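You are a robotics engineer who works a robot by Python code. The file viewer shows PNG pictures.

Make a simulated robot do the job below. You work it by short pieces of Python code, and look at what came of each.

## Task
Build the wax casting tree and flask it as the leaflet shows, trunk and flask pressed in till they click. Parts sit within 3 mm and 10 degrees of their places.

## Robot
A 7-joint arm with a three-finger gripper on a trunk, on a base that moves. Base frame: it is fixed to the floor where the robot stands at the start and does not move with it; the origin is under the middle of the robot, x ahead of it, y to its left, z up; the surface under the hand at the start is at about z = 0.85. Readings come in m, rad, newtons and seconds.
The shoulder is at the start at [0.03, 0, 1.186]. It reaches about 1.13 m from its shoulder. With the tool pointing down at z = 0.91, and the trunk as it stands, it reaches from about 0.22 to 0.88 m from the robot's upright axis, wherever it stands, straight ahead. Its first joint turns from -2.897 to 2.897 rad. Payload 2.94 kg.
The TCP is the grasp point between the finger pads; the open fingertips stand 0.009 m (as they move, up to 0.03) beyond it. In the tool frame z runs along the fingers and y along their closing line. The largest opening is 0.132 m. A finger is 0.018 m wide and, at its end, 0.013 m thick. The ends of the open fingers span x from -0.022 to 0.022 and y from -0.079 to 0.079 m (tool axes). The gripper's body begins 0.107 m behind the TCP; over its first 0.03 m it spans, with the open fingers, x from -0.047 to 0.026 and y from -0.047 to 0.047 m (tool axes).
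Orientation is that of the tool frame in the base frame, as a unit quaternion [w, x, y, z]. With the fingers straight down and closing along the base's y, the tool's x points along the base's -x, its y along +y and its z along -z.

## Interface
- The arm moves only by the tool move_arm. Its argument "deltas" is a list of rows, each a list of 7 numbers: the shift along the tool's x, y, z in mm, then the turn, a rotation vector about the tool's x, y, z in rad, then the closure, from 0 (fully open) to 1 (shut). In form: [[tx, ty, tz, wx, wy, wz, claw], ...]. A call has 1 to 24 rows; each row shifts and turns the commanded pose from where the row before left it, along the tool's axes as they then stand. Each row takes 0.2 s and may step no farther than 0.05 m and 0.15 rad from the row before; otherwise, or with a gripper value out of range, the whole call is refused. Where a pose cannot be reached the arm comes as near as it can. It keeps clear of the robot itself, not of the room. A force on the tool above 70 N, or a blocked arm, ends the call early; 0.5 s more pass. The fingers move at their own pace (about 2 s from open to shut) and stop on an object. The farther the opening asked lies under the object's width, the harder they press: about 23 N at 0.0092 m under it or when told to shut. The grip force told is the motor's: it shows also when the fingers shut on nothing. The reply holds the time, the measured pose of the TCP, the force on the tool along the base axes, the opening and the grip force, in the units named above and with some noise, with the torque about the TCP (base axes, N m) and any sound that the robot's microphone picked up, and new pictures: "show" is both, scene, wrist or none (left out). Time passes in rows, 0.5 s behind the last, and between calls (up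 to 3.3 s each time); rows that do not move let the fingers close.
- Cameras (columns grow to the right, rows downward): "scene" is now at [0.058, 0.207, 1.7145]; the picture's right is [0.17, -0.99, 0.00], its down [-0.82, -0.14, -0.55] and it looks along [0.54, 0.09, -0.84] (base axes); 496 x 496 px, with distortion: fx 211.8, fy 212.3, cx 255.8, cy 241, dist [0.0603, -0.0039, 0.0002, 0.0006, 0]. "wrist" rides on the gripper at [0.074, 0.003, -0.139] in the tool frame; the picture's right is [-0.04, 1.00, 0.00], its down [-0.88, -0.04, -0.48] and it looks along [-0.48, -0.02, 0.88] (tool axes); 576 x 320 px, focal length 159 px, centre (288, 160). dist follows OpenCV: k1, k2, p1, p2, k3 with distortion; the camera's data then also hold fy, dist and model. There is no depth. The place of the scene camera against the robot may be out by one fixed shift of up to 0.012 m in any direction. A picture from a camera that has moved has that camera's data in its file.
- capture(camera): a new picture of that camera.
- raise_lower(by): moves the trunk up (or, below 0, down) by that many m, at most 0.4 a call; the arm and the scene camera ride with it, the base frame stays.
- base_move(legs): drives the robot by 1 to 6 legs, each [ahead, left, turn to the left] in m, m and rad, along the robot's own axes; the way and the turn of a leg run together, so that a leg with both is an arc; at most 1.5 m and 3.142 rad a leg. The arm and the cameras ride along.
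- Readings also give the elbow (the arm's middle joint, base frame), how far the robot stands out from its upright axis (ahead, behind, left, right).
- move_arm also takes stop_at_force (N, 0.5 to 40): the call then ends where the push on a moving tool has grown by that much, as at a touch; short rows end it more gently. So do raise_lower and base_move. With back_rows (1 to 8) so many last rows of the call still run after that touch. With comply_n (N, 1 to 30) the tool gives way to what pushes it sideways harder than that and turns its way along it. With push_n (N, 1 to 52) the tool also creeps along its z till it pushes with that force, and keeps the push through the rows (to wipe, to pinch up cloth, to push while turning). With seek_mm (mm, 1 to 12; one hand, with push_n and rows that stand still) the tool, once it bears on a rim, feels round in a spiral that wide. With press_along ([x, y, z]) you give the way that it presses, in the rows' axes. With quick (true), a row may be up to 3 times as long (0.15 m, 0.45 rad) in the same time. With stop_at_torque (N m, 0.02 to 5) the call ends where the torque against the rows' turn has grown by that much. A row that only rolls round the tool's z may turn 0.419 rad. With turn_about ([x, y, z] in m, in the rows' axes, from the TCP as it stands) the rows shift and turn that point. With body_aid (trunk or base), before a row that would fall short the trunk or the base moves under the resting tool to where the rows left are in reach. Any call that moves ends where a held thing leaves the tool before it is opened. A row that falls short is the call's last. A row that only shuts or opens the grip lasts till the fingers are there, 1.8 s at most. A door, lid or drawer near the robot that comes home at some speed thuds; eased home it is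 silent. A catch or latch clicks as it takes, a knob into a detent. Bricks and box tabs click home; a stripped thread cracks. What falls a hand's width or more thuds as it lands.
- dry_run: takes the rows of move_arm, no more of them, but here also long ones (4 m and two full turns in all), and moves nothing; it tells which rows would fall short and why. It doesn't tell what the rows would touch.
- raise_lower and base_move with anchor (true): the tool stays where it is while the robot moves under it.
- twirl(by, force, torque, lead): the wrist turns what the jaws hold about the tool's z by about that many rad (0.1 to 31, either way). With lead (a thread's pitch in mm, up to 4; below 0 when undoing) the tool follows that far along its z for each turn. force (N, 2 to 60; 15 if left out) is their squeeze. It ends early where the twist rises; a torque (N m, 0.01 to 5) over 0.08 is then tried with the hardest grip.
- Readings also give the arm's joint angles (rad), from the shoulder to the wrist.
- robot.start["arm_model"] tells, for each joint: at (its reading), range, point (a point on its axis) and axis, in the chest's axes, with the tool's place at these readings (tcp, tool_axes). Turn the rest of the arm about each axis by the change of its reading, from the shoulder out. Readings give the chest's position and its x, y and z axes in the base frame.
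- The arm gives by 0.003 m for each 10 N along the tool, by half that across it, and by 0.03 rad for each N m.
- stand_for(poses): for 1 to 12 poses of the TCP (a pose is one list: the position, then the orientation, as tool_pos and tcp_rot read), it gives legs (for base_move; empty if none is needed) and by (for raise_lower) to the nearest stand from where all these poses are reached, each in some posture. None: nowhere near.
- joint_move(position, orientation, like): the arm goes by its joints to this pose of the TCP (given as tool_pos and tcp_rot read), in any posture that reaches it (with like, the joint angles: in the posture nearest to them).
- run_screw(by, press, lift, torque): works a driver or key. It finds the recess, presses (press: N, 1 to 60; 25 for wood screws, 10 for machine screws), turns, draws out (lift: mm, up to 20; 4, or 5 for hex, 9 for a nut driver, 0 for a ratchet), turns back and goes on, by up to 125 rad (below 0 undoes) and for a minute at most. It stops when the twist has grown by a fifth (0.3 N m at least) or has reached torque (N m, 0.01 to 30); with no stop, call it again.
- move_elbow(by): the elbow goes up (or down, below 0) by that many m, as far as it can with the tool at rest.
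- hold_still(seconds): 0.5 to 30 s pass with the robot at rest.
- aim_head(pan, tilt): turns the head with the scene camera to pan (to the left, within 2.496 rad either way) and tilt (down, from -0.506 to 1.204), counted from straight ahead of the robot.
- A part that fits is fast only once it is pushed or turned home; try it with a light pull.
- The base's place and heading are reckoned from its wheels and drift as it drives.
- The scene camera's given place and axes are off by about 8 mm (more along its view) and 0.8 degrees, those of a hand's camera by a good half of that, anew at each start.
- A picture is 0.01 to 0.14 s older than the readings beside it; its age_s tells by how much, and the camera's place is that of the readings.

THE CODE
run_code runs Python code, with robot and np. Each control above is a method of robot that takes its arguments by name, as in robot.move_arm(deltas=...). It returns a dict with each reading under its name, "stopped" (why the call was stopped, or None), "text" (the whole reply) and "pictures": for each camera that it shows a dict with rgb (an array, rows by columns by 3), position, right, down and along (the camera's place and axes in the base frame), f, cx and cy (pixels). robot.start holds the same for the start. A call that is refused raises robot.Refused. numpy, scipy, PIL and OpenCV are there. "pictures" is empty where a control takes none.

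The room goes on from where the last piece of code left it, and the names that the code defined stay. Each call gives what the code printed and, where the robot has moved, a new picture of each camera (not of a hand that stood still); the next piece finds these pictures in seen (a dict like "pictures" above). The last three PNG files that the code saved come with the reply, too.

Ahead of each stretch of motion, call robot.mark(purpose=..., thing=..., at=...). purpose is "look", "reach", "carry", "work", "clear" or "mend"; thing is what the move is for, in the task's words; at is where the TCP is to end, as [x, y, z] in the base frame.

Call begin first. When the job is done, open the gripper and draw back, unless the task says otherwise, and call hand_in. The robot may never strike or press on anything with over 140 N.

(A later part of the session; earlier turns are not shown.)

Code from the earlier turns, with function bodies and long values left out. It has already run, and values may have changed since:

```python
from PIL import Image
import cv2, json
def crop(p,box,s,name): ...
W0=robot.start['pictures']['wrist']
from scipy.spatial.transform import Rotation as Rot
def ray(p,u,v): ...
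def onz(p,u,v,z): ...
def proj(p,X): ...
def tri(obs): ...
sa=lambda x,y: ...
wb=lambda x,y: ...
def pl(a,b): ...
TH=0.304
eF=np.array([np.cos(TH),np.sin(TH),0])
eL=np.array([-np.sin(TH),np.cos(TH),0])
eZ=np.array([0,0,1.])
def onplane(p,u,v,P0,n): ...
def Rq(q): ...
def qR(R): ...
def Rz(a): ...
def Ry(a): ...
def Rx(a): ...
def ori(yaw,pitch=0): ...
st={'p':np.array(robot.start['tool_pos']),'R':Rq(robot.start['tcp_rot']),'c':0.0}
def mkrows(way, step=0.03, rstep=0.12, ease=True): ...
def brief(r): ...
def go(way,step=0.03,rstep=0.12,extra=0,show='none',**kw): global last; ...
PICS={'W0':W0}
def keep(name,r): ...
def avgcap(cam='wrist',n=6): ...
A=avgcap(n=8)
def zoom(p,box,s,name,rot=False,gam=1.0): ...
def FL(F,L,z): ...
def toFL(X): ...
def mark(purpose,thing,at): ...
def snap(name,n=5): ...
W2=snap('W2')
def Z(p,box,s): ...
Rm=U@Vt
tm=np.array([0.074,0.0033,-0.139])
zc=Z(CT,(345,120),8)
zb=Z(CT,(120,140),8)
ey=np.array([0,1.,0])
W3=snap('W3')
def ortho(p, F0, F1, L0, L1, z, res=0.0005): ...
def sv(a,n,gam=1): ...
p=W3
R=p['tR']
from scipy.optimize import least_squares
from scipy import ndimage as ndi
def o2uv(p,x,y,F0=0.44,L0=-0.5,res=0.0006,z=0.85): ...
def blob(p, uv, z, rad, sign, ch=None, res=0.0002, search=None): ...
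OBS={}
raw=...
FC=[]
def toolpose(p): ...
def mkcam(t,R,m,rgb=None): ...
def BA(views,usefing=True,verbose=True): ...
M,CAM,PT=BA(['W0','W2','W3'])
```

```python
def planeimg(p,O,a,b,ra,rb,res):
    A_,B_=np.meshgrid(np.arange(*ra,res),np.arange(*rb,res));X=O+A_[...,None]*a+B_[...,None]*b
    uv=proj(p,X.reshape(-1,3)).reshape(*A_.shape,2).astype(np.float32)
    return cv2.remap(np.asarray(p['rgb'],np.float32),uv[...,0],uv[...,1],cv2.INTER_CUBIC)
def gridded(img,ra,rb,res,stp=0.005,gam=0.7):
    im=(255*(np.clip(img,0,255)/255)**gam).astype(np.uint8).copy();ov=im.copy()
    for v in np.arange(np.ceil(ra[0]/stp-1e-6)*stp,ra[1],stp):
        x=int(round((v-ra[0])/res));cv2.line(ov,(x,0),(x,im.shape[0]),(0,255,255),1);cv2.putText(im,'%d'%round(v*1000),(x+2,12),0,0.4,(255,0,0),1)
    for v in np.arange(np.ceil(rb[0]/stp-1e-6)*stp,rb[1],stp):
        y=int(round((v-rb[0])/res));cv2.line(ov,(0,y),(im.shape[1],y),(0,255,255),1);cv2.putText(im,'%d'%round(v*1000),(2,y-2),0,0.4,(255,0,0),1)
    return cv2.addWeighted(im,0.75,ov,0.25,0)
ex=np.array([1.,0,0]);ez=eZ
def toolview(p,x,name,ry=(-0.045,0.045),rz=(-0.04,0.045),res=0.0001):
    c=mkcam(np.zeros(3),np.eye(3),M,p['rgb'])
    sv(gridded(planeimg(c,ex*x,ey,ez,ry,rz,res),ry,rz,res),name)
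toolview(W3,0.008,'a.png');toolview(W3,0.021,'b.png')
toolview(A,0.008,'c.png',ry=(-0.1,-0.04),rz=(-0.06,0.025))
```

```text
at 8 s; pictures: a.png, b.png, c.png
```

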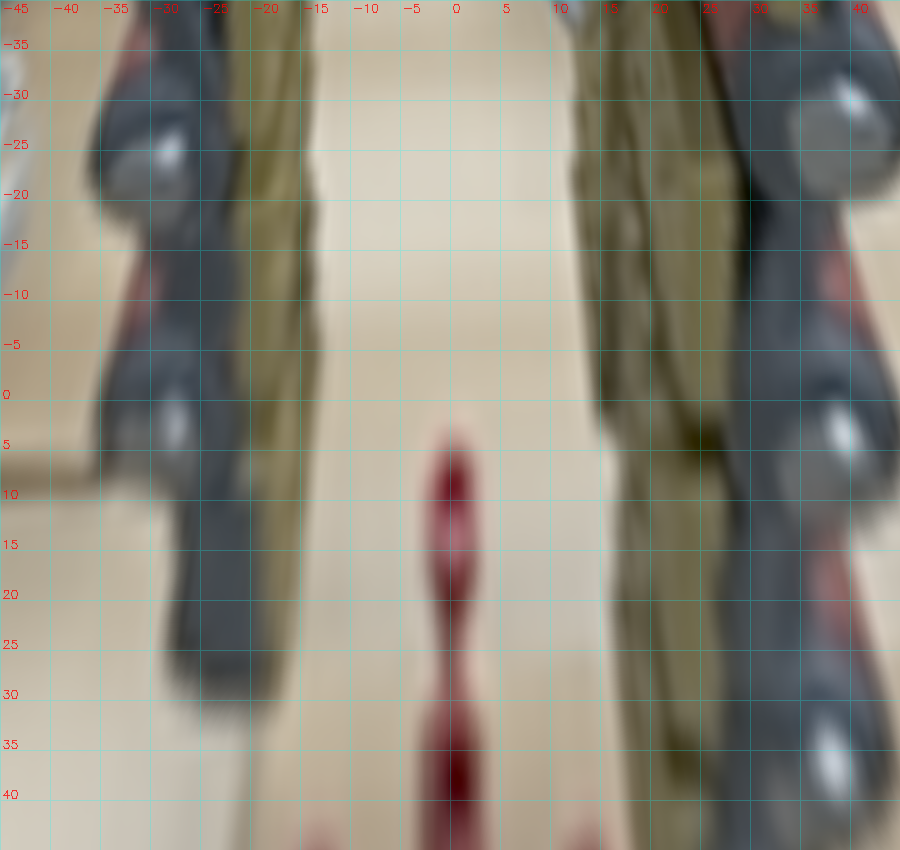

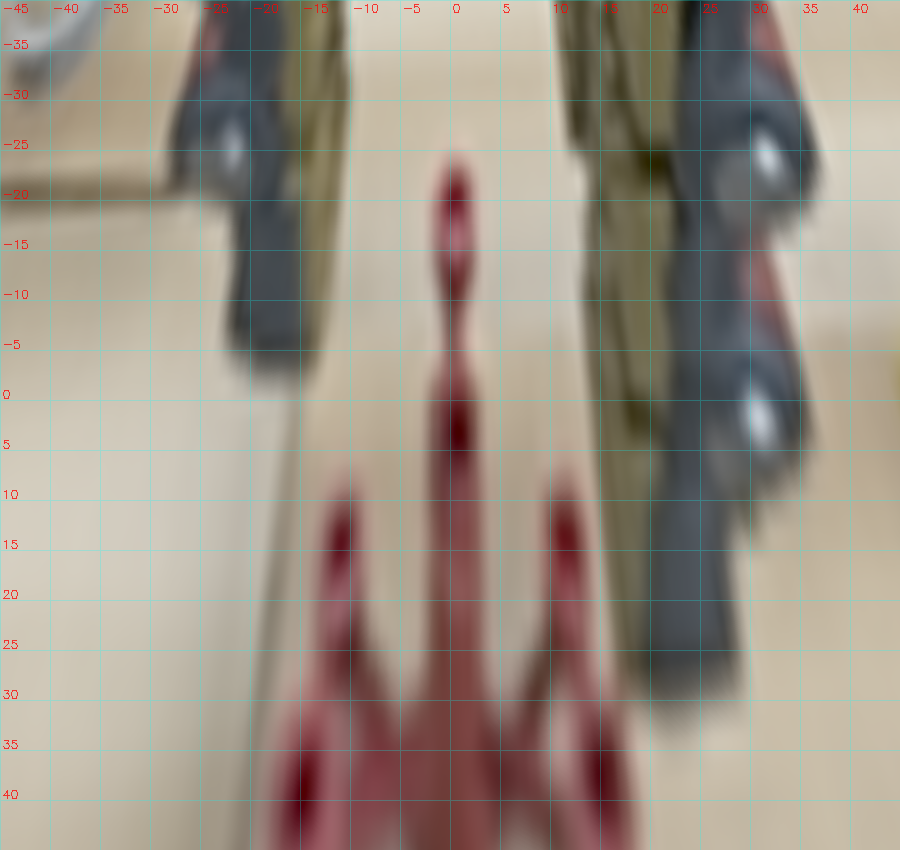

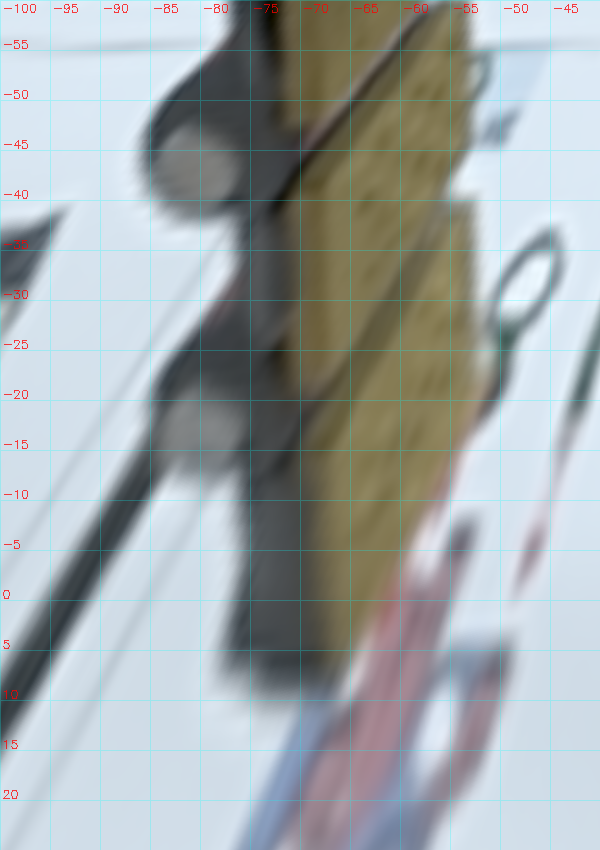

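```python
def cl(gap): return float(np.clip(1-gap/0.1322,0,1))
def cam(name): 
    p=PICS[name];return mkcam(*toolpose(p),M,p['rgb'])
def overlay(c,pts,box,s,name,gam=0.8,lines=None):
    a=np.asarray(c['rgb'],np.float32)[box[1]:box[3],box[0]:box[2]]
    a=cv2.resize(a,None,fx=s,fy=s,interpolation=cv2.INTER_CUBIC);a=(255*(np.clip(a,0,255)/255)**gam).astype(np.uint8).copy()
    f=lambda P:((proj(c,P)+.5-np.array(box[:2]))*s)
    if pts is not None and len(pts):
        for u,v in f(np.array(pts)): cv2.drawMarker(a,(int(u),int(v)),(0,255,255),cv2.MARKER_CROSS,9,1)
    for L in (lines or []): cv2.polylines(a,[f(np.array(L)).astype(np.int32)],False,(0,255,0),1,cv2.LINE_AA)
    Image.fromarray(a).save(name)
Rg=ori(TH-np.radians(30.2))
trunk0=np.mean([PT[n] for n in ['up1','up2','up3','lo1','lo2','lo3']],0)
pg=trunk0-0.0054*Rg[:,1];pg[2]=0.9415
mark('reach','trunk',pg)
r=go([(pg+eZ*0.018,Rg,cl(0.054))],extra=1);snap('W4');c=cam('W4')
overlay(c,[PT[n] for n in ['up1','up2','up3','lo1','lo2','lo3','top']],(235,100,345,200),9,'a.png')
print(toFL(c['t']),toFL(st['p']))
```

```text
{'time_s': 9.8, 'tool_pos': [0.5011, 0.1072, 0.9591], 'tcp_rot': [0.002, 0.11, 0.994, 0.001], 'ft_force': [-0.6, -0.3, 0.0], 'wrist_torque': [0.02, -0.04, 0.02], 'finger_gap': 0.0535, 'gripper_force': 0.1, 'stopped': None}
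   joints allow a turn about the tool's z of : [2.443, -3.316]
[ 0.5093 -0.0475  0.9598] [ 0.511  -0.0475  0.9595]
at 10 s; pictures: scene, wrist, a.png
```

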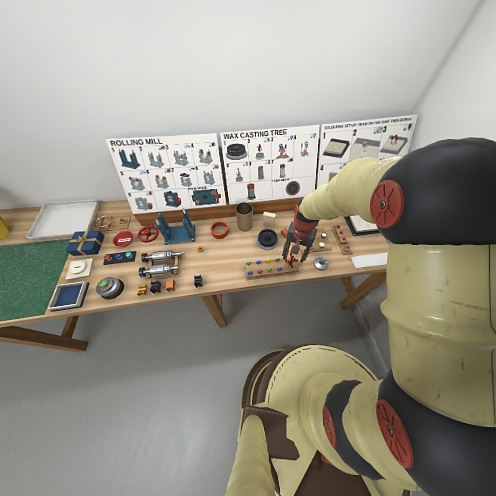

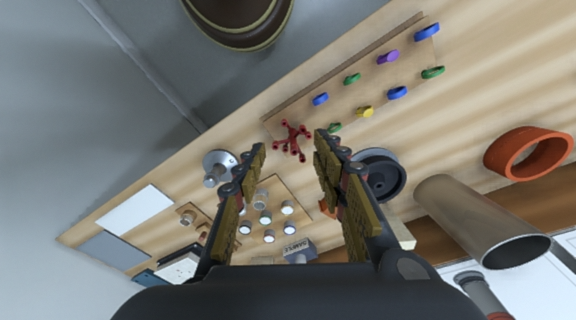

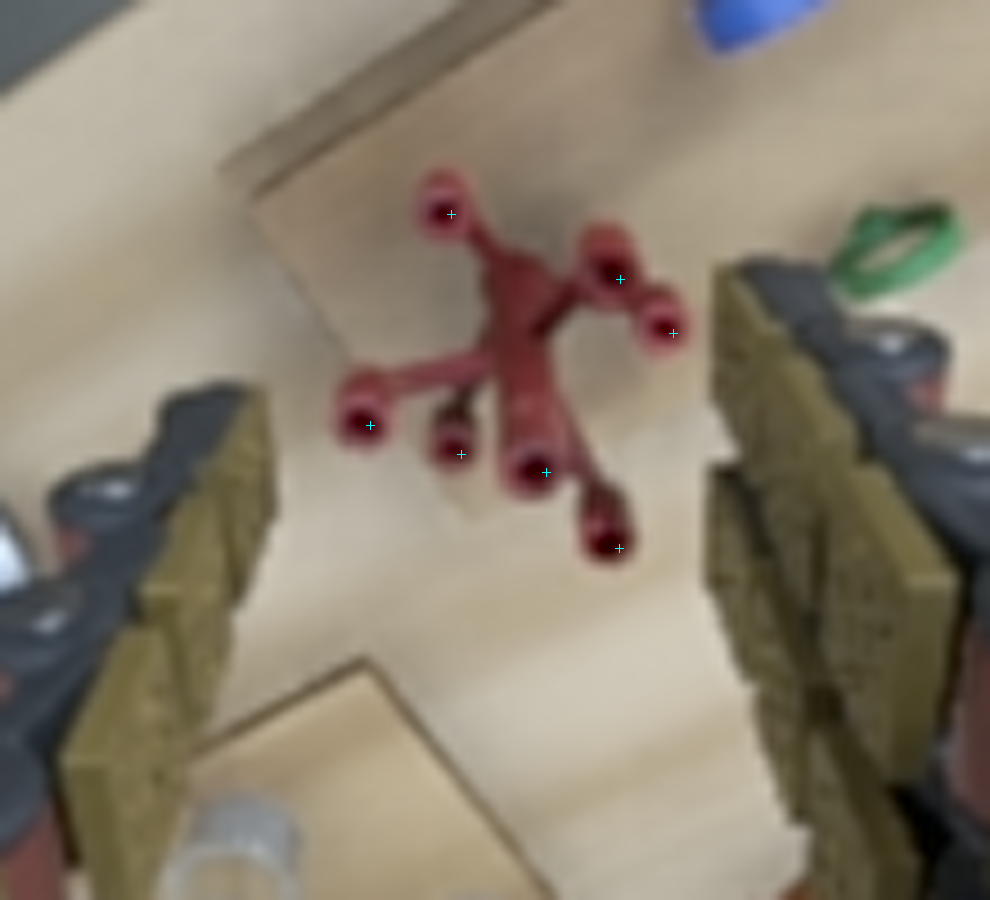

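```python
FEAT={n:(rad,sg) for n,(z,rad,sg,ls) in raw.items()}
def addobs(v,names,c=None,search=0.003):
    c=c or cam(v)
    for n in names:
        rad,sg=FEAT[n];uv=proj(c,PT[n])[0]
        OBS.setdefault(n,{})[v]=blob(c,uv,PT[n][2],rad,1 if sg==2 else sg,ch=[.7,.7,-1] if sg==2 else None,search=search)
cups=['up1','up2','up3','lo1','lo2','lo3','top']
addobs('W4',cups+['j2','j3','j4','j5','yel'])
M,CAM,PT=BA(['W0','W2','W3','W4'])
c=CAM['W4']
for n in cups: print(n,c['R'].T@(PT[n]-c['t'])*1000)
for v in ['W2','W3','W4']:
    p=PICS[v];t,R=toolpose(p);print(v,toFL(CAM[v]['t']-p['cp'])*1000,toFL(p['tp']-p['cp'])*1000,toFL(2*t-p['tp']-p['cp'])*1000,Rot.from_matrix(p['cR'].T@CAM[v]['R']).as_rotvec()*1000)
zoom(PICS['W4'],(300,15,450,140),7,'a.png')
zoom(PICS['W4'],(340,110,576,280),5,'b.png',gam=0.7)
```

```text
rms 0.6111188668685649 mount [-0.0015 -0.0019  0.0046 -0.0008  0.0088 -0.0008 -0.0006 -0.5791 -0.3931] sd [0.0007 0.0005 0.0015 0.0027 0.0032 0.0023 0.0027 0.2715 0.2946]
s 0.012766931753686962 [[  7.75    66.1547   7.9635]
 [  8.4833  67.8429 -15.0783]
 [  8.4022  67.4754 -22.3451]
 [  8.2996  68.0415 -41.709 ]
 [  8.5631  68.2955 -48.1128]
 [  8.715   68.4958 -67.3786]]
[[-0.0364  0.4759 -0.0827 -0.0045 -0.0952  0.2922]
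 [ 0.0259 -0.4339  0.3998 -0.5072  0.6294 -0.5335]
 [-0.3857 -0.4583 -0.0376  1.167   0.3989 -0.2557]
 [ 0.3987  0.4171 -0.2596 -0.4794 -0.5388  0.6826]]
up1 [ 0.5024 -0.0616  0.9219] [0.7185 0.4909 1.8527] [0.19, 0.06, 0.06, 0.06]
up2 [ 0.5025 -0.024   0.9227] [0.6909 0.4225 1.8743] [0.08, 0.2, 0.36, 0.45]
up3 [ 0.5347 -0.0432  0.9237] [0.7908 0.4704 1.8928] [0.38, 0.49, 0.16, 0.59]
lo1 [ 0.4916 -0.0428  0.89  ] [0.7363 0.4963 2.0204] [0.25, 0.17, 0.17, 0.15]
lo2 [ 0.5241 -0.0244  0.891 ] [0.7837 0.4718 2.0139] [0.27, 0.05, 0.23, 0.1]
lo3 [ 0.5237 -0.0614  0.8919] [0.8145 0.5509 2.0115] [0.1, 0.06, 0.16, 0.29]
top [ 0.5133 -0.0425  0.9388] [0.7049 0.4367 1.8055] [0.27, 0.1, 0.59, 0.24]
hole [0.6617 0.031  0.8853] [ 7.599   2.6131 15.1816] [0.05, 0.04]
nut [0.6542 0.3476 0.8604] [1.3256 2.8024 2.8396] [0.1, 0.1, 0.05]
j1 [ 0.5893 -0.2094  0.8709] [1.4713 1.4315 2.4399] [0.78, 0.28, 0.31]
j2 [ 0.638  -0.236   0.8718] [1.6769 1.3771 2.3287] [0.14, 0.08, 0.12, 0.15]
j3 [ 0.6384 -0.1842  0.8716] [1.5618 1.1079 2.2726] [0.18, 0.09, 0.08, 0.05]
j4 [ 0.6391 -0.1327  0.8704] [1.6257 1.0038 2.4329] [0.22, 0.13, 0.09]
j5 [ 0.6885 -0.2107  0.8714] [1.9146 1.2501 2.3646] [0.06, 0.03, 0.01, 0.02]
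paper1 [ 0.4609 -0.3222  0.8514] [1.1909 2.2088 2.5954] [0.21, 0.07, 0.18]
paper2 [ 0.5164 -0.3222  0.8522] [1.3721 2.0939 2.5503] [0.16, 0.02, 0.11]
brd1 [ 0.5312 -0.2958  0.85  ] [1.3629 1.889  2.5165] [0.19, 0.05, 0.09]
yel [0.5359 0.0531 0.8919] [0.7793 0.6301 2.0401] [0.18, 0.32, 0.25, 0.22]
up1 [ -0.7615 -16.1068  37.6217]
up2 [18.059  16.5022 36.816 ]
up3 [-19.5163  16.0225  35.8205]
lo1 [18.0938 -5.1961 69.5016]
lo2 [-0.7958 27.0263 68.548 ]
lo3 [-19.0087  -5.2304  67.6638]
top [-0.6428  5.899  20.6924]
W2 [ 0.2902  1.2178 -0.5498] [ 0.3789  0.8999 -1.    ] [ 0.4119  2.3792 -0.8993] [-4.2085  1.9083  2.362 ]
W3 [-1.9713 -1.3628  0.8087] [-0.8518 -1.2866  0.8   ] [-2.0803 -0.7952  0.8926] [-0.1644  0.1771 -1.7914]
W4 [-1.2156  0.2404  0.0352] [-0.7943 -0.2604 -0.4   ] [-2.6474  0.1839  0.9895] [ 1.1579 -1.8038 -2.1527]
at 10 s; pictures: a.png, b.png
```

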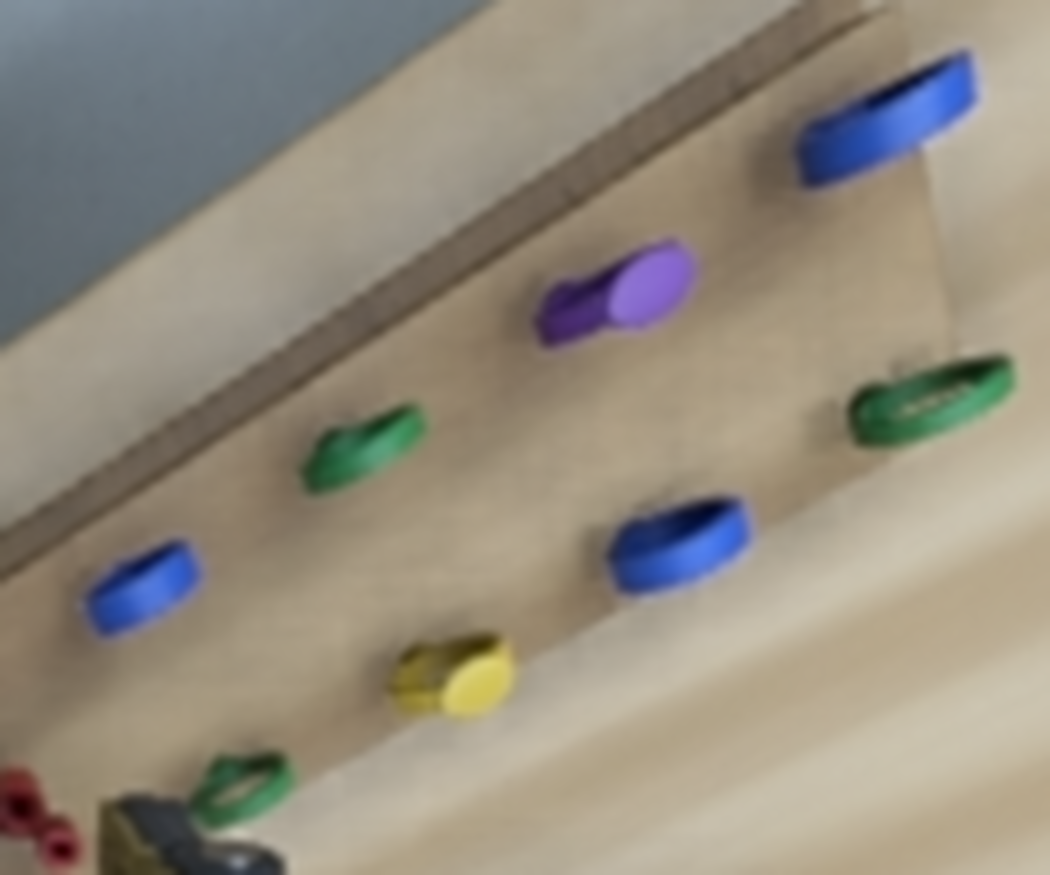

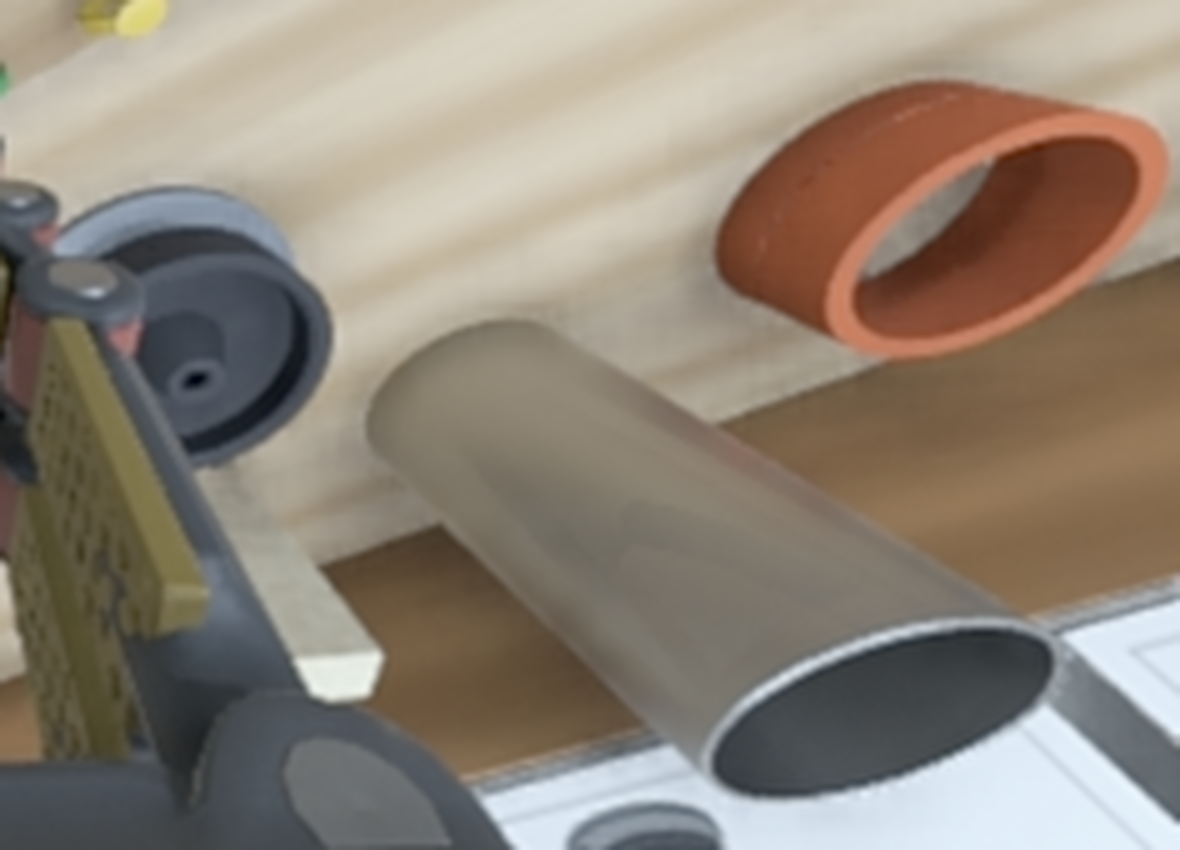

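```python
c=CAM['W4'];OBS['hole']['W4']=blob(c,Z(c,(340,110),5)(197,379)[1:],0.885,0.0028,-1)
M,CAM,PT=BA(['W0','W2','W3','W4'],verbose=False);print(toFL(PT['hole']),[proj(CAM[v],PT['hole'])-OBS['hole'][v] for v in OBS['hole']])
pg=st['p']+st['R']@np.array([-0.0006,0,0.0175])
mark('reach','trunk',pg)
r=go([(pg,None,None),(None,None,cl(0.032))],step=0.01,extra=2);snap('W5');c=cam('W5')
overlay(c,[PT[n] for n in cups],(235,100,345,200),9,'a.png')
```

```text
[0.6622 0.031  0.8843] [array([[0.038 , 0.0394]]), array([[-0.0151, -0.0339]]), array([[-0.001 ,  0.0029]])]
{'time_s': 11.8, 'tool_pos': [0.5015, 0.1077, 0.9427], 'tcp_rot': [0.001, 0.109, 0.994, 0.0], 'ft_force': [-0.4, 0.2, 1.2], 'wrist_torque': [0.0, -0.03, -0.03], 'finger_gap': 0.0409, 'gripper_force': 19.3, 'stopped': None}
   mean force : [0.03, 0.12, -0.06]
   joints allow a turn about the tool's z of : [2.443, -3.316]
at 12 s; pictures: scene, wrist, a.png
```

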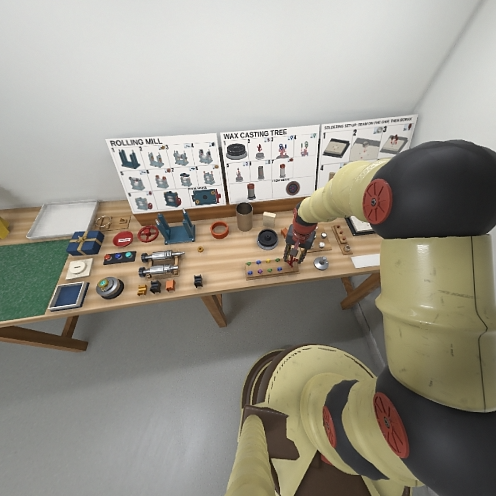

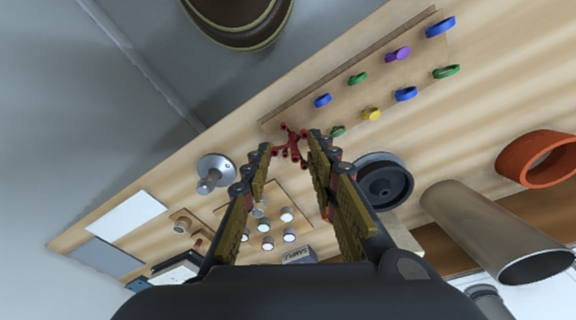

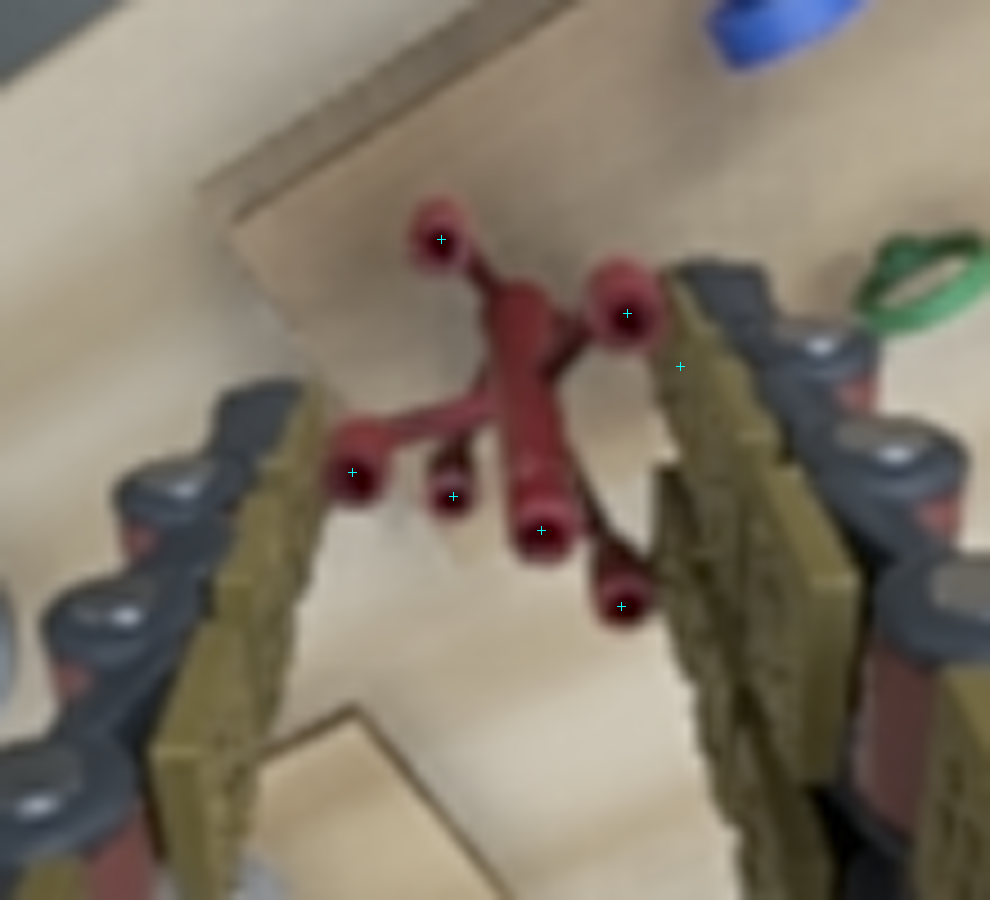

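```python
off=np.array([-0.0001,0.0055,0])
zg=st['p'][2]
ph=PT['hole']-Rg@off;ph[2]=zg+0.044
mark('carry','trunk',ph)
p0=st['p'].copy()
r=go([(p0+eZ*0.008,None,None),(p0+eZ*0.024,None,None),(p0+eZ*0.05+(ph-p0)*[.04,.04,0],None,None),(p0+eZ*0.058+(ph-p0)*[.2,.2,0],None,None),(p0+eZ*0.052+(ph-p0)*[.93,.93,0],None,None),(ph,None,None)],extra=2);snap('W6');c=cam('W6')
overlay(c,[PT['hole']],(235,90,345,190),9,'a.png',gam=0.6)
```

```text
{'time_s': 14.5, 'tool_pos': [0.6195, 0.2235, 0.9872], 'tcp_rot': [0.001, 0.109, 0.994, 0.0], 'ft_force': [0.1, -1.1, 0.0], 'wrist_torque': [-0.02, 0.02, 0.03], 'finger_gap': 0.0409, 'gripper_force': 19.3, 'stopped': None}
   mean force : [0.39, 0.13, -0.37]
   joints allow a turn about the tool's z of : [2.269, -3.491]
at 14 s; pictures: scene, wrist, a.png
```

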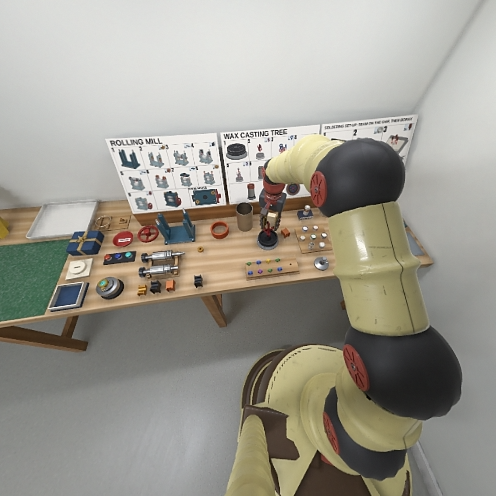

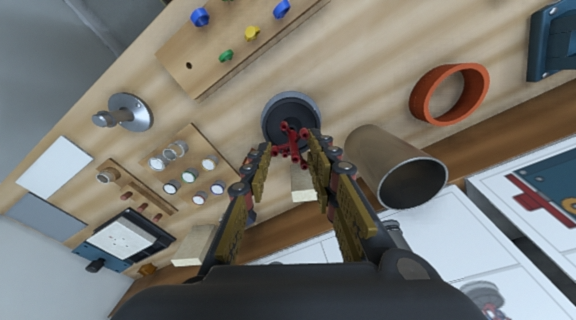

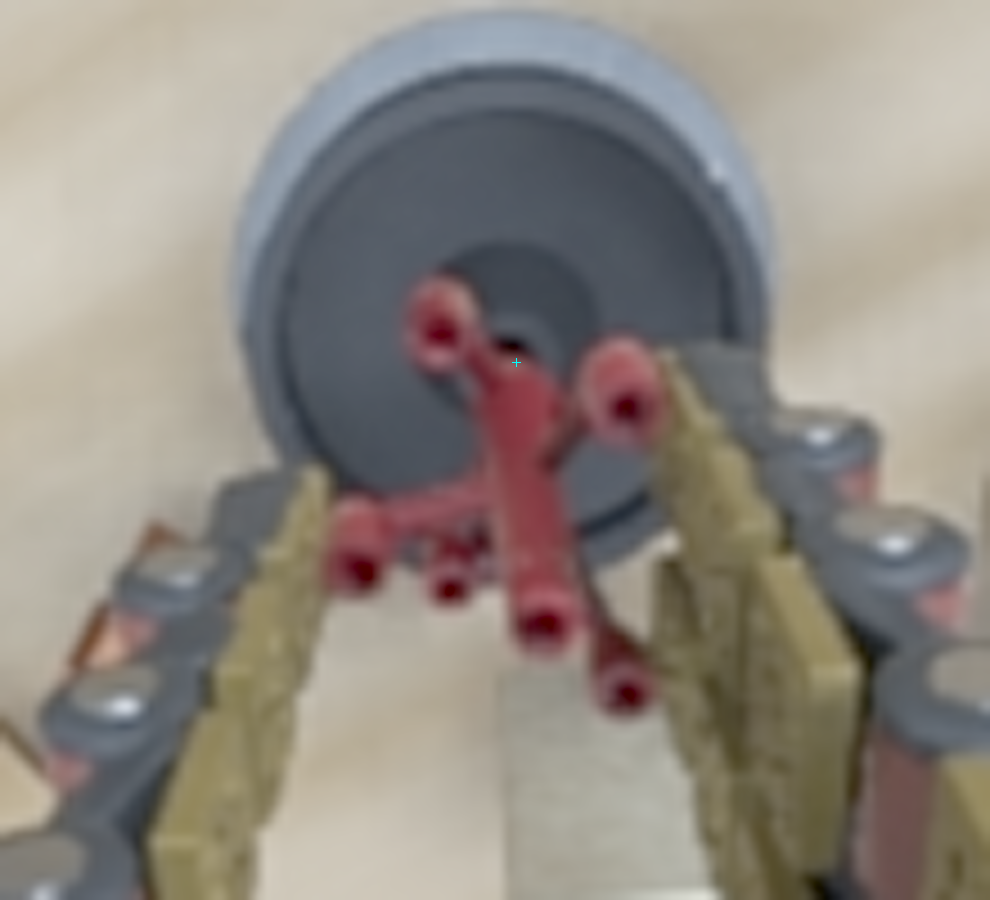

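```python
def gray(c,ch=(.3,.59,.11)): return np.asarray(c['rgb'],np.float32)@np.array(ch,np.float32)
def circ(C,r,n=90,a0=0,a1=360):
    a=np.radians(np.linspace(a0,a1,n));return np.asarray(C)+r*(np.cos(a)[:,None]*eF+np.sin(a)[:,None]*eL)
def edgepts(c,C,r,sign,arcs=((0,360),),w=0.0025,ch=(.3,.59,.11),ming=0):
    g=gray(c,ch);a=np.radians(np.concatenate([np.arange(a0,a1,3) for a0,a1 in arcs]));rs=np.arange(r-w,r+w,0.0001)
    D=np.cos(a)[:,None]*eF+np.sin(a)[:,None]*eL
    X=C+D[:,None,:]*rs[None,:,None];uv=proj(c,X.reshape(-1,3))
    v=ndi.map_coordinates(g,[uv[:,1],uv[:,0]],order=3,mode='nearest').reshape(len(a),len(rs))
    d=ndi.gaussian_filter1d(v,4,axis=1,order=1,mode='nearest');d=np.abs(d) if sign==0 else sign*d
    j=d.argmax(1);ok=(j>3)&(j<len(rs)-4)&(d.max(1)>ming)
    return (C+D*rs[j][:,None])[ok]
def fitcirc(c,C,r,sign,arcs=((0,360),),w=0.0025,ch=(.3,.59,.11),fixr=False,ming=0.15):
    C=np.array(C,float)
    for it in range(3):
        P=edgepts(c,C,r,sign,arcs,w if it==0 else min(w,0.002),ch,ming)
        so=least_squares(lambda x:(np.hypot(P[:,0]-x[0],P[:,1]-x[1])-(r if fixr else x[2]))*1000,[C[0],C[1],r],loss='cauchy',f_scale=0.3,x_scale=0.001)
        C[:2]=so.x[:2];r=r if fixr else so.x[2]
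    return C,r,float(np.median(np.abs(so.fun))),len(P)
for v,n in [('W2','a'),('W6','b'),('W5','c')]:
    c=CAM.get(v) or cam(v);ra=(-0.03,0.09);rb=(0.6,0.72)
    sv(gridded(ortho(c,*rb,*ra,0.88,0.00015),ra,rb,0.00015,0.01,gam=0.6),n+'.png')
```

```text
at 14 s; pictures: a.png, b.png, c.png
```

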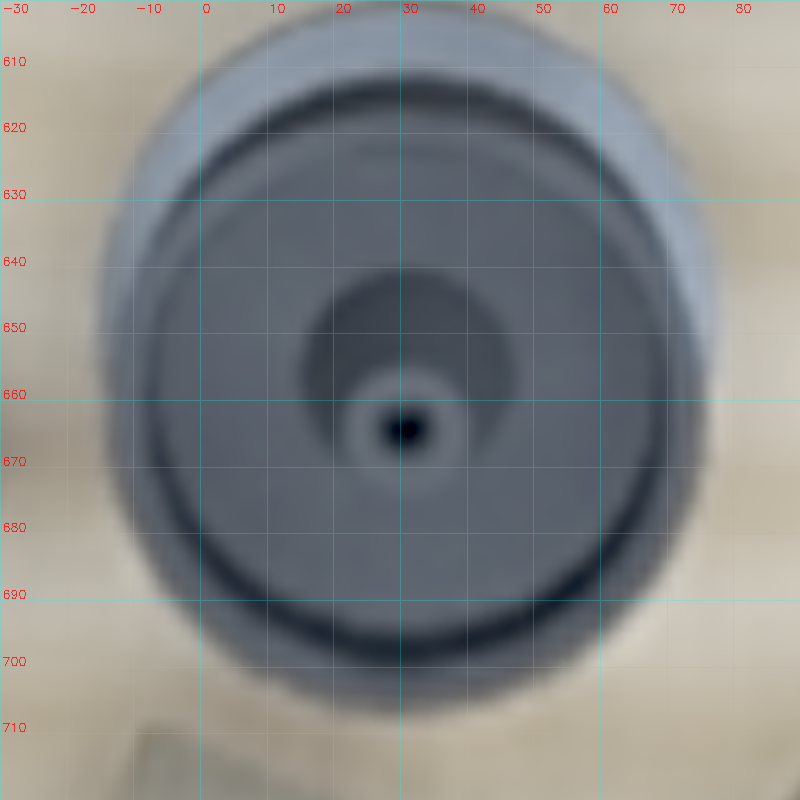

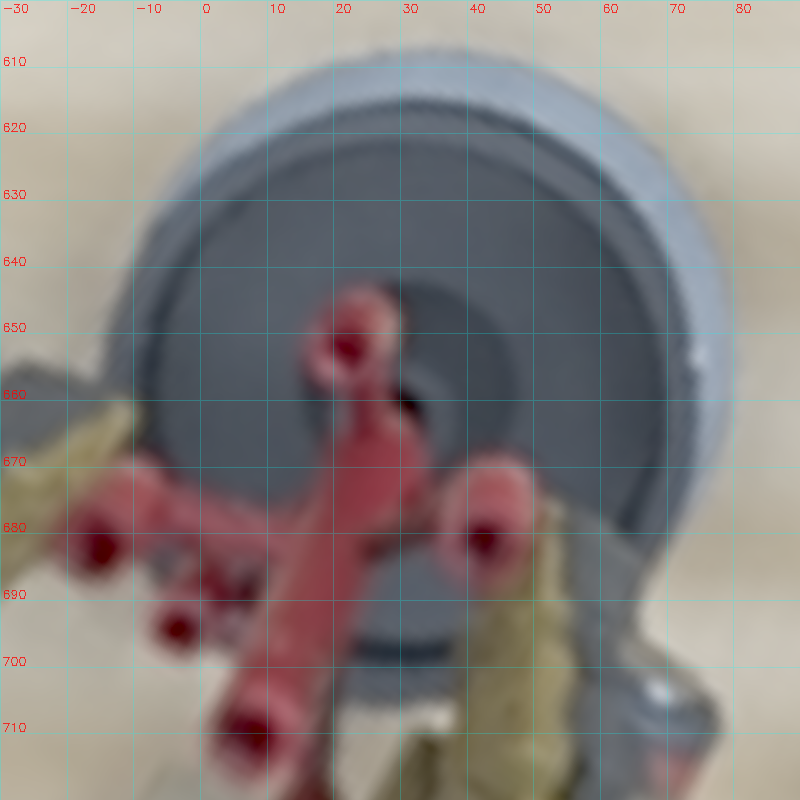

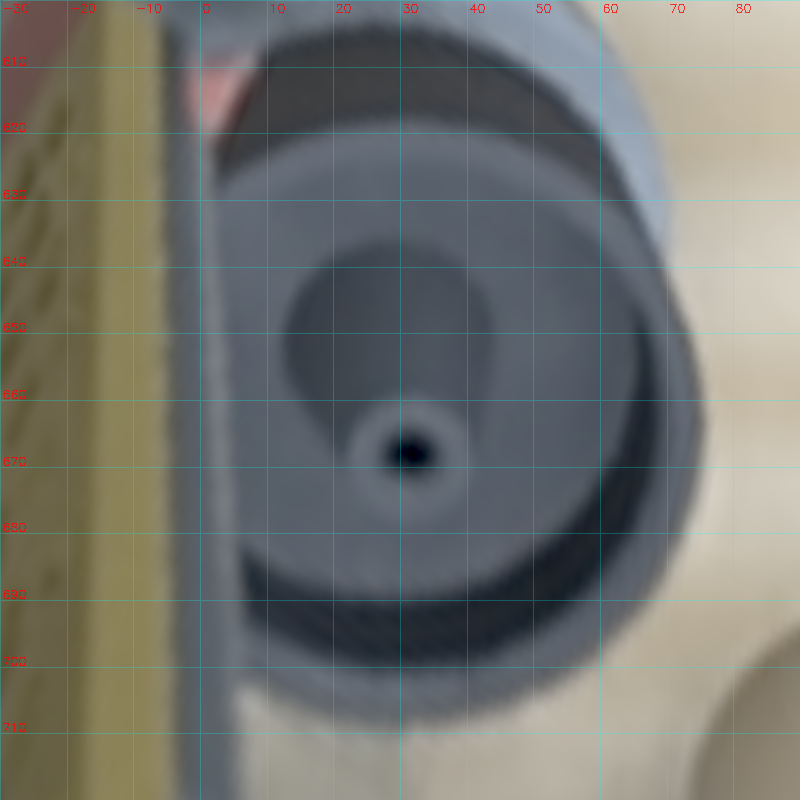

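```python
addobs('W5',['j3','j4','j5','yel','hole'])
addobs('W6',['j1','j2','j3','j4','j5','yel'])
M,CAM,PT=BA(['W0','W2','W3','W4','W5','W6'],verbose=False);print(M,toFL(PT['hole']))
for v,arcs in [('W2',((-80,80),)),('W6',((-100,-65),(-15,10),(90,300)))]:
    C,rr,e,n=fitcirc(CAM[v],FL(0.6615,0.0305,0.88),0.039,1,arcs);print(v,toFL(C),rr,e,n)
# trunk model from the fit
ang={'up1':-120,'up2':120,'up3':0,'lo1':180,'lo2':60,'lo3':-60}
t0=np.mean([PT[n] for n in ang],0);print(toFL(t0))
for n in ang: d=toFL(PT[n]-t0);print(n,np.hypot(*d[:2]),np.degrees(np.arctan2(d[1],d[0])),PT[n][2])
print(toFL(PT['top']))
zu=np.mean([PT[n][2] for n in ['up1','up2','up3']]);zl=np.mean([PT[n][2] for n in ['lo1','lo2','lo3']])
RT=np.mean([np.hypot(*(PT[n]-t0)[:2]) for n in ang])
TM={n:FL(RT*np.cos(np.radians(a)),RT*np.sin(np.radians(a)),(zu if n[0]=='u' else zl)-zl) for n,a in ang.items()};TM['top']=eZ*(PT['top'][2]-zl)
def fittrunk(c,O,names,yaw=0,sz=0.0007,stilt=0.02,search=0.003):
    uv=np.array([blob(c,proj(c,O+Rz(yaw)@TM[n])[0],(O+TM[n])[2],0.002,-1,search=search) for n in names]);P=np.array([TM[n] for n in names])
    f=lambda x:np.r_[((proj(c,O+x[:3]+P@Rot.from_rotvec(x[3:]).as_matrix().T)-uv)/0.25).ravel(),x[2]/sz,x[3:5]/stilt]
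    so=least_squares(f,[0,0,0,0,0,yaw],x_scale='jac',loss='soft_l1',f_scale=2)
    return O+so.x[:3],so.x[3:],so.fun[:-3].reshape(-1,2)*0.25
c=CAM['W6'];O=c['t']+c['R']@np.array([0,0.0055,0.0515])
O,w,e=fittrunk(c,O,['up1','up2','up3','lo1','lo3','top']);print(toFL(O),w,e, c['R'].T@(O-c['t']))
foot=O+Rot.from_rotvec(w).apply([0,0,-0.04]);print('foot',toFL(foot))
c=CAM['W5'];O=c['t']+c['R']@np.array([0,0.0055,0.0515])
O,w,e=fittrunk(c,O,['up1','up2','up3','lo1','lo3','top']);print(toFL(O),w,e,c['R'].T@(O-c['t']))
```

```text
[-0.0014 -0.0017  0.0042  0.0004  0.0092  0.0003 -0.0001 -0.575  -0.4212] [0.6616 0.0305 0.8851]
W2 [0.6599 0.0304 0.88  ] 0.0397064689369628 0.1037021426727007 54
W6 [0.66   0.0303 0.88  ] 0.039683951692293926 0.19966773528476423 91
[ 0.5129 -0.043   0.9079]
up1 0.02151081573687895 -119.95277748526367 0.922923067756737
up2 0.021701133427366015 119.39250281884767 0.9236150857598845
up3 0.021530983284783485 -0.8611726791427547 0.9246338480155648
lo1 0.021518142818826535 179.70659198410908 0.8910787490394695
lo2 0.021426336717887986 59.39149111177553 0.8919520519104017
lo3 0.021255257999840453 -60.4881299194652 0.8929365716289055
[ 0.513  -0.0426  0.9397]
[0.6612 0.0322 0.9363] [ 0.004  -0.0089  0.0066] [[-1.3372 -0.6556]
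 [-0.0023  0.3776]
 [-0.3065 -0.5421]
 [-0.1723  0.7541]
 [ 0.8112 -0.1257]
 [ 1.4202  0.1021]] [-0.0004  0.0057  0.0507]
foot [0.6615 0.0323 0.8963]
[ 0.5137 -0.043   0.8917] [-0.0029  0.0027 -0.0052] [[-1.109  -0.9951]
 [-0.2391  0.5123]
 [-0.0618 -0.4859]
 [ 0.029   0.6083]
 [ 0.279  -0.0827]
 [ 1.4376  0.0644]] [-0.0005  0.0054  0.0505]
at 14 s; pictures: none, as the robot has not moved
```

```python
def dark(c,uv,z,search=0.0025,sig=0.0009,res=0.0001):
    X=toFL(onz(c,uv[0],uv[1],z));h=0.007
    g=ortho(c,X[0]-h,X[0]+h,X[1]-h,X[1]+h,z,res)@np.array([.5,.4,.1],np.float32)
    s=ndi.gaussian_filter(g,sig/res);yy,xx=np.mgrid[:s.shape[0],:s.shape[1]];s2=s.copy();s2[np.hypot(xx*res-h,yy*res-h)>search]=1e9
    i,j=np.unravel_index(s2.argmin(),s.shape)
    for it in range(3):
        rr=np.hypot(xx-j,yy-i)*res;lo=g[rr<0.0015].min();hi=np.percentile(g[(rr>0.0024)&(rr<0.0032)],25)
        wgt=np.clip(lo+0.8*(hi-lo)-g,0,None)*(rr<0.0026)+1e-12*(rr<0.001);i,j=(wgt*yy).sum()/wgt.sum(),(wgt*xx).sum()/wgt.sum()
    return proj(c,FL(X[0]-h+i*res,X[1]-h+j*res,z))[0]
for n in cups:
    for v in ['W0','W2','W3','W4']: OBS[n][v]=dark(CAM[v],proj(CAM[v],PT[n])[0],PT[n][2])
M,CAM,PT=BA(['W0','W2','W3','W4','W5','W6'])
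t0=np.mean([PT[n] for n in ang],0);print(toFL(t0))
for n in ang: d=toFL(PT[n]-t0);print(n,np.hypot(*d[:2]),np.degrees(np.arctan2(d[1],d[0])),PT[n][2])
zu=np.mean([PT[n][2] for n in ['up1','up2','up3']]);zl=np.mean([PT[n][2] for n in ['lo1','lo2','lo3']])
RT=np.mean([np.hypot(*(PT[n]-t0)[:2]) for n in ang])
TM={n:FL(RT*np.cos(np.radians(a)),RT*np.sin(np.radians(a)),(zu if n[0]=='u' else zl)-zl) for n,a in ang.items()};TM['top']=eZ*(PT['top'][2]-zl)
def fittrunk(c,O,names,yaw=0,sz=0.0007,stilt=0.02,search=0.003):
    uv=np.array([dark(c,proj(c,O+Rz(yaw)@TM[n])[0],(O+TM[n])[2],search=search) for n in names]);P=np.array([TM[n] for n in names])
    f=lambda x:np.r_[((proj(c,O+x[:3]+P@Rot.from_rotvec(x[3:]).as_matrix().T)-uv)/0.25).ravel(),x[2]/sz,x[3:5]/stilt]
    so=least_squares(f,[0,0,0,0,0,yaw],x_scale='jac',loss='soft_l1',f_scale=2)
    return O+so.x[:3],so.x[3:],so.fun[:-3].reshape(-1,2)*0.25
for v in ['W5','W6']:
    c=CAM[v];O=c['t']+c['R']@np.array([0,0.0055,CAM['W5']['t'][2]-zl])
    O,w,e=fittrunk(c,O,['up1','up2','up3','lo1','lo3','top']);print(toFL(O),w,e.ravel(), c['R'].T@(O-c['t']))
foot=O+Rot.from_rotvec(w).apply([0,0,-0.04]);print('foot',toFL(foot))
for v,arcs in [('W2',((-80,80),)),('W6',((-100,-65),(-15,10),(90,300)))]:
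    C,rr,e,n=fitcirc(CAM[v],FL(0.6615,0.0305,0.88),0.039,1,arcs);print(v,toFL(C),rr,e,n)
```

```text
rms 0.5430195337598306 mount [-0.0014 -0.0017  0.0043  0.0004  0.0095  0.0003 -0.0003 -0.581  -0.4251] sd [0.0007 0.0004 0.0014 0.0024 0.003  0.0021 0.0026 0.2624 0.2876]
s 0.012776383331668075 [[  7.761   66.2278   7.976 ]
 [  8.4952  67.9443 -15.0898]
 [  8.4106  67.5742 -22.3741]
 [  8.3091  68.1445 -41.7715]
 [  8.5715  68.4013 -48.1865]
 [  8.7249  68.6037 -67.4844]]
[[ 0.1208  0.3994 -0.1251 -0.0872 -0.3329  0.5043]
 [ 0.0299 -0.7296  0.3439 -0.83    0.6505 -0.1903]
 [-0.2988 -0.39    0.0754  0.6958  0.3331 -0.186 ]
 [ 0.5045  0.1632 -0.0718 -0.2181 -0.8572  0.5887]
 [-0.1536  0.1217 -0.2054  0.1642  0.4072 -0.0461]
 [-0.1643  0.3144 -0.0034  0.3425 -0.1365 -0.8132]]
up1 [ 0.502  -0.0617  0.9228] [0.6223 0.4235 1.6685] [0.14, 0.1, 0.06, 0.09]
up2 [ 0.5021 -0.0244  0.9232] [0.609  0.3548 1.6855] [0.08, 0.08, 0.34, 0.16]
up3 [ 0.5344 -0.0434  0.9235] [0.6676 0.3785 1.6856] [0.33, 0.17, 0.08, 0.12]
lo1 [ 0.4914 -0.0429  0.8909] [0.6456 0.4271 1.8055] [0.09, 0.15, 0.07, 0.18]
lo2 [ 0.5236 -0.0248  0.891 ] [0.6804 0.3997 1.8222] [0.46, 0.12, 0.14, 0.06]
lo3 [ 0.5232 -0.0618  0.8917] [0.6969 0.4634 1.8099] [0.22, 0.12, 0.09, 0.08]
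top [ 0.5129 -0.0429  0.9392] [0.6112 0.3652 1.63  ] [0.25, 0.1, 0.38, 0.15]
hole [0.6616 0.0305 0.8851] [1.1736 0.6626 1.8821] [0.04, 0.02, 0.05, 0.05]
nut [0.6542 0.3469 0.8603] [1.1973 2.702  2.735 ] [0.13, 0.17, 0.1]
j1 [ 0.5882 -0.2083  0.8735] [0.9818 1.0636 1.938 ] [0.82, 0.39, 0.32, 0.31]
j2 [ 0.6378 -0.2366  0.872 ] [1.1441 1.0649 1.9278] [0.12, 0.23, 0.2, 0.14, 0.12]
j3 [ 0.6379 -0.1845  0.8722] [1.0341 0.8346 1.8141] [0.19, 0.06, 0.11, 0.04, 0.06, 0.14]
j4 [ 0.6384 -0.1328  0.8716] [0.9888 0.7208 1.7998] [0.19, 0.1, 0.16, 0.13, 0.05]
j5 [ 0.6879 -0.211   0.8719] [1.2537 0.962  1.9042] [0.08, 0.07, 0.1, 0.02, 0.07, 0.05]
paper1 [ 0.4605 -0.3218  0.8528] [0.9743 1.8598 2.2231] [0.2, 0.07, 0.16]
paper2 [ 0.5159 -0.3218  0.8535] [1.1072 1.7761 2.2084] [0.15, 0.02, 0.09]
brd1 [ 0.5307 -0.2955  0.8513] [1.104  1.6169 2.1969] [0.21, 0.05, 0.1]
yel [0.5355 0.0525 0.8931] [0.6511 0.4153 1.6152] [0.25, 0.24, 0.27, 0.27, 0.04, 0.11]
[ 0.5128 -0.0432  0.9072]
up1 0.021420393215691398 -120.19105009770693 0.9227794977370436
up2 0.02160506613805521 119.71227372273908 0.9231919743932444
up3 0.021590132061994075 -0.5566726295009452 0.9234756659520028
lo1 0.021362586547614342 179.27917818494728 0.8909072730829363
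lo2 0.021312179226028963 59.548247016248325 0.8910218392657838
lo3 0.02140568553969642 -60.7755856222008 0.89170558040955
[ 0.5133 -0.0429  0.8914] [-0.0114 -0.0004 -0.0067] [-0.3054  0.1028  0.0501 -0.0554 -0.256  -0.1761  0.1318  0.2153  0.1542 -0.1186  0.1854  0.0173] [-0.0001  0.0054  0.0508]
[0.6606 0.0322 0.9361] [-0.0097  0.0024 -0.0031] [-0.6614 -0.1007  0.0686  0.0223 -0.2132 -0.1032 -0.0248  0.3354  0.3572 -0.1592  0.3245  0.0331] [0.     0.0055 0.0509]
foot [0.6604 0.0319 0.8961]
W2 [0.6598 0.0304 0.88  ] 0.03967759060927443 0.10249293618286998 54
W6 [0.66   0.0303 0.88  ] 0.03967617393532487 0.19871624786393927 91
at 14 s; pictures: none, as the robot has not moved
```

```python
p1=st['p']+FL(0.0007,-0.0017,-0.003);p2=p1-eZ*0.028
mark('work','trunk',p2)
r=go([(p1,None,None),(p2,None,None)],step=0.003,stop_at_force=5);print(r['text']);snap('W7');c=cam('W7')
overlay(c,[PT['hole']],(235,90,345,190),9,'a.png',gam=0.6)
```

```text
{'time_s': 16.6, 'tool_pos': [0.6222, 0.2205, 0.974], 'tcp_rot': [-0.001, 0.109, 0.994, 0.002], 'ft_force': [-0.2, 1.0, -0.1], 'wrist_torque': [0.04, 0.03, -0.02], 'finger_gap': 0.0409, 'gripper_force': 18.5, 'stopped': "stopped in row 8: the force on the tool changed by as much as was asked; the commanded pose now lies on the row's line, as far along as the tool got"}
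   joints allow a turn about the tool's z of : [2.443, -3.491]
   stopped in row 8 : the force on the tool changed by as much as was asked; the commanded pose now lies on the row's line, as far along as the tool got
time_s: 16.6
tool_pos: [0.6222, 0.2205, 0.974]
tcp_rot: [-0.001, 0.109, 0.994, 0.002]
ft_force: [-0.2, 1.0, -0.1]
wrist_torque: [0.04, 0.03, -0.02]
finger_gap: 0.0409
gripper_force: 18.5
joint angles: [-0.356, 0.41, 0.506, 1.396, 0.003, 0.826, 0.572]
elbow: [0.3028, 0.103, 1.4943]
joints allow a turn about the tool's z of: [2.443, -3.491]
trunk travel left (down, up): [-0.25, 0.29]
robot x, y, heading: [0.0027, -0.0018, 0.002]
stands out: [0.684, 0.27, 0.29, 0.27]
chest position: [0.0053, 0.0026, 1.1848]
chest axes: [[1.0, 0.0, -0.005], [0.0, 1.0, -0.0028], [0.005, 0.0028, 1.0]]
head pan, tilt: [0.166, 0.986]
stopped in row 8: the force on the tool changed by as much as was asked; the commanded pose now lies on the row's line, as far along as the tool got
at 17 s; pictures: scene, wrist, a.png
```

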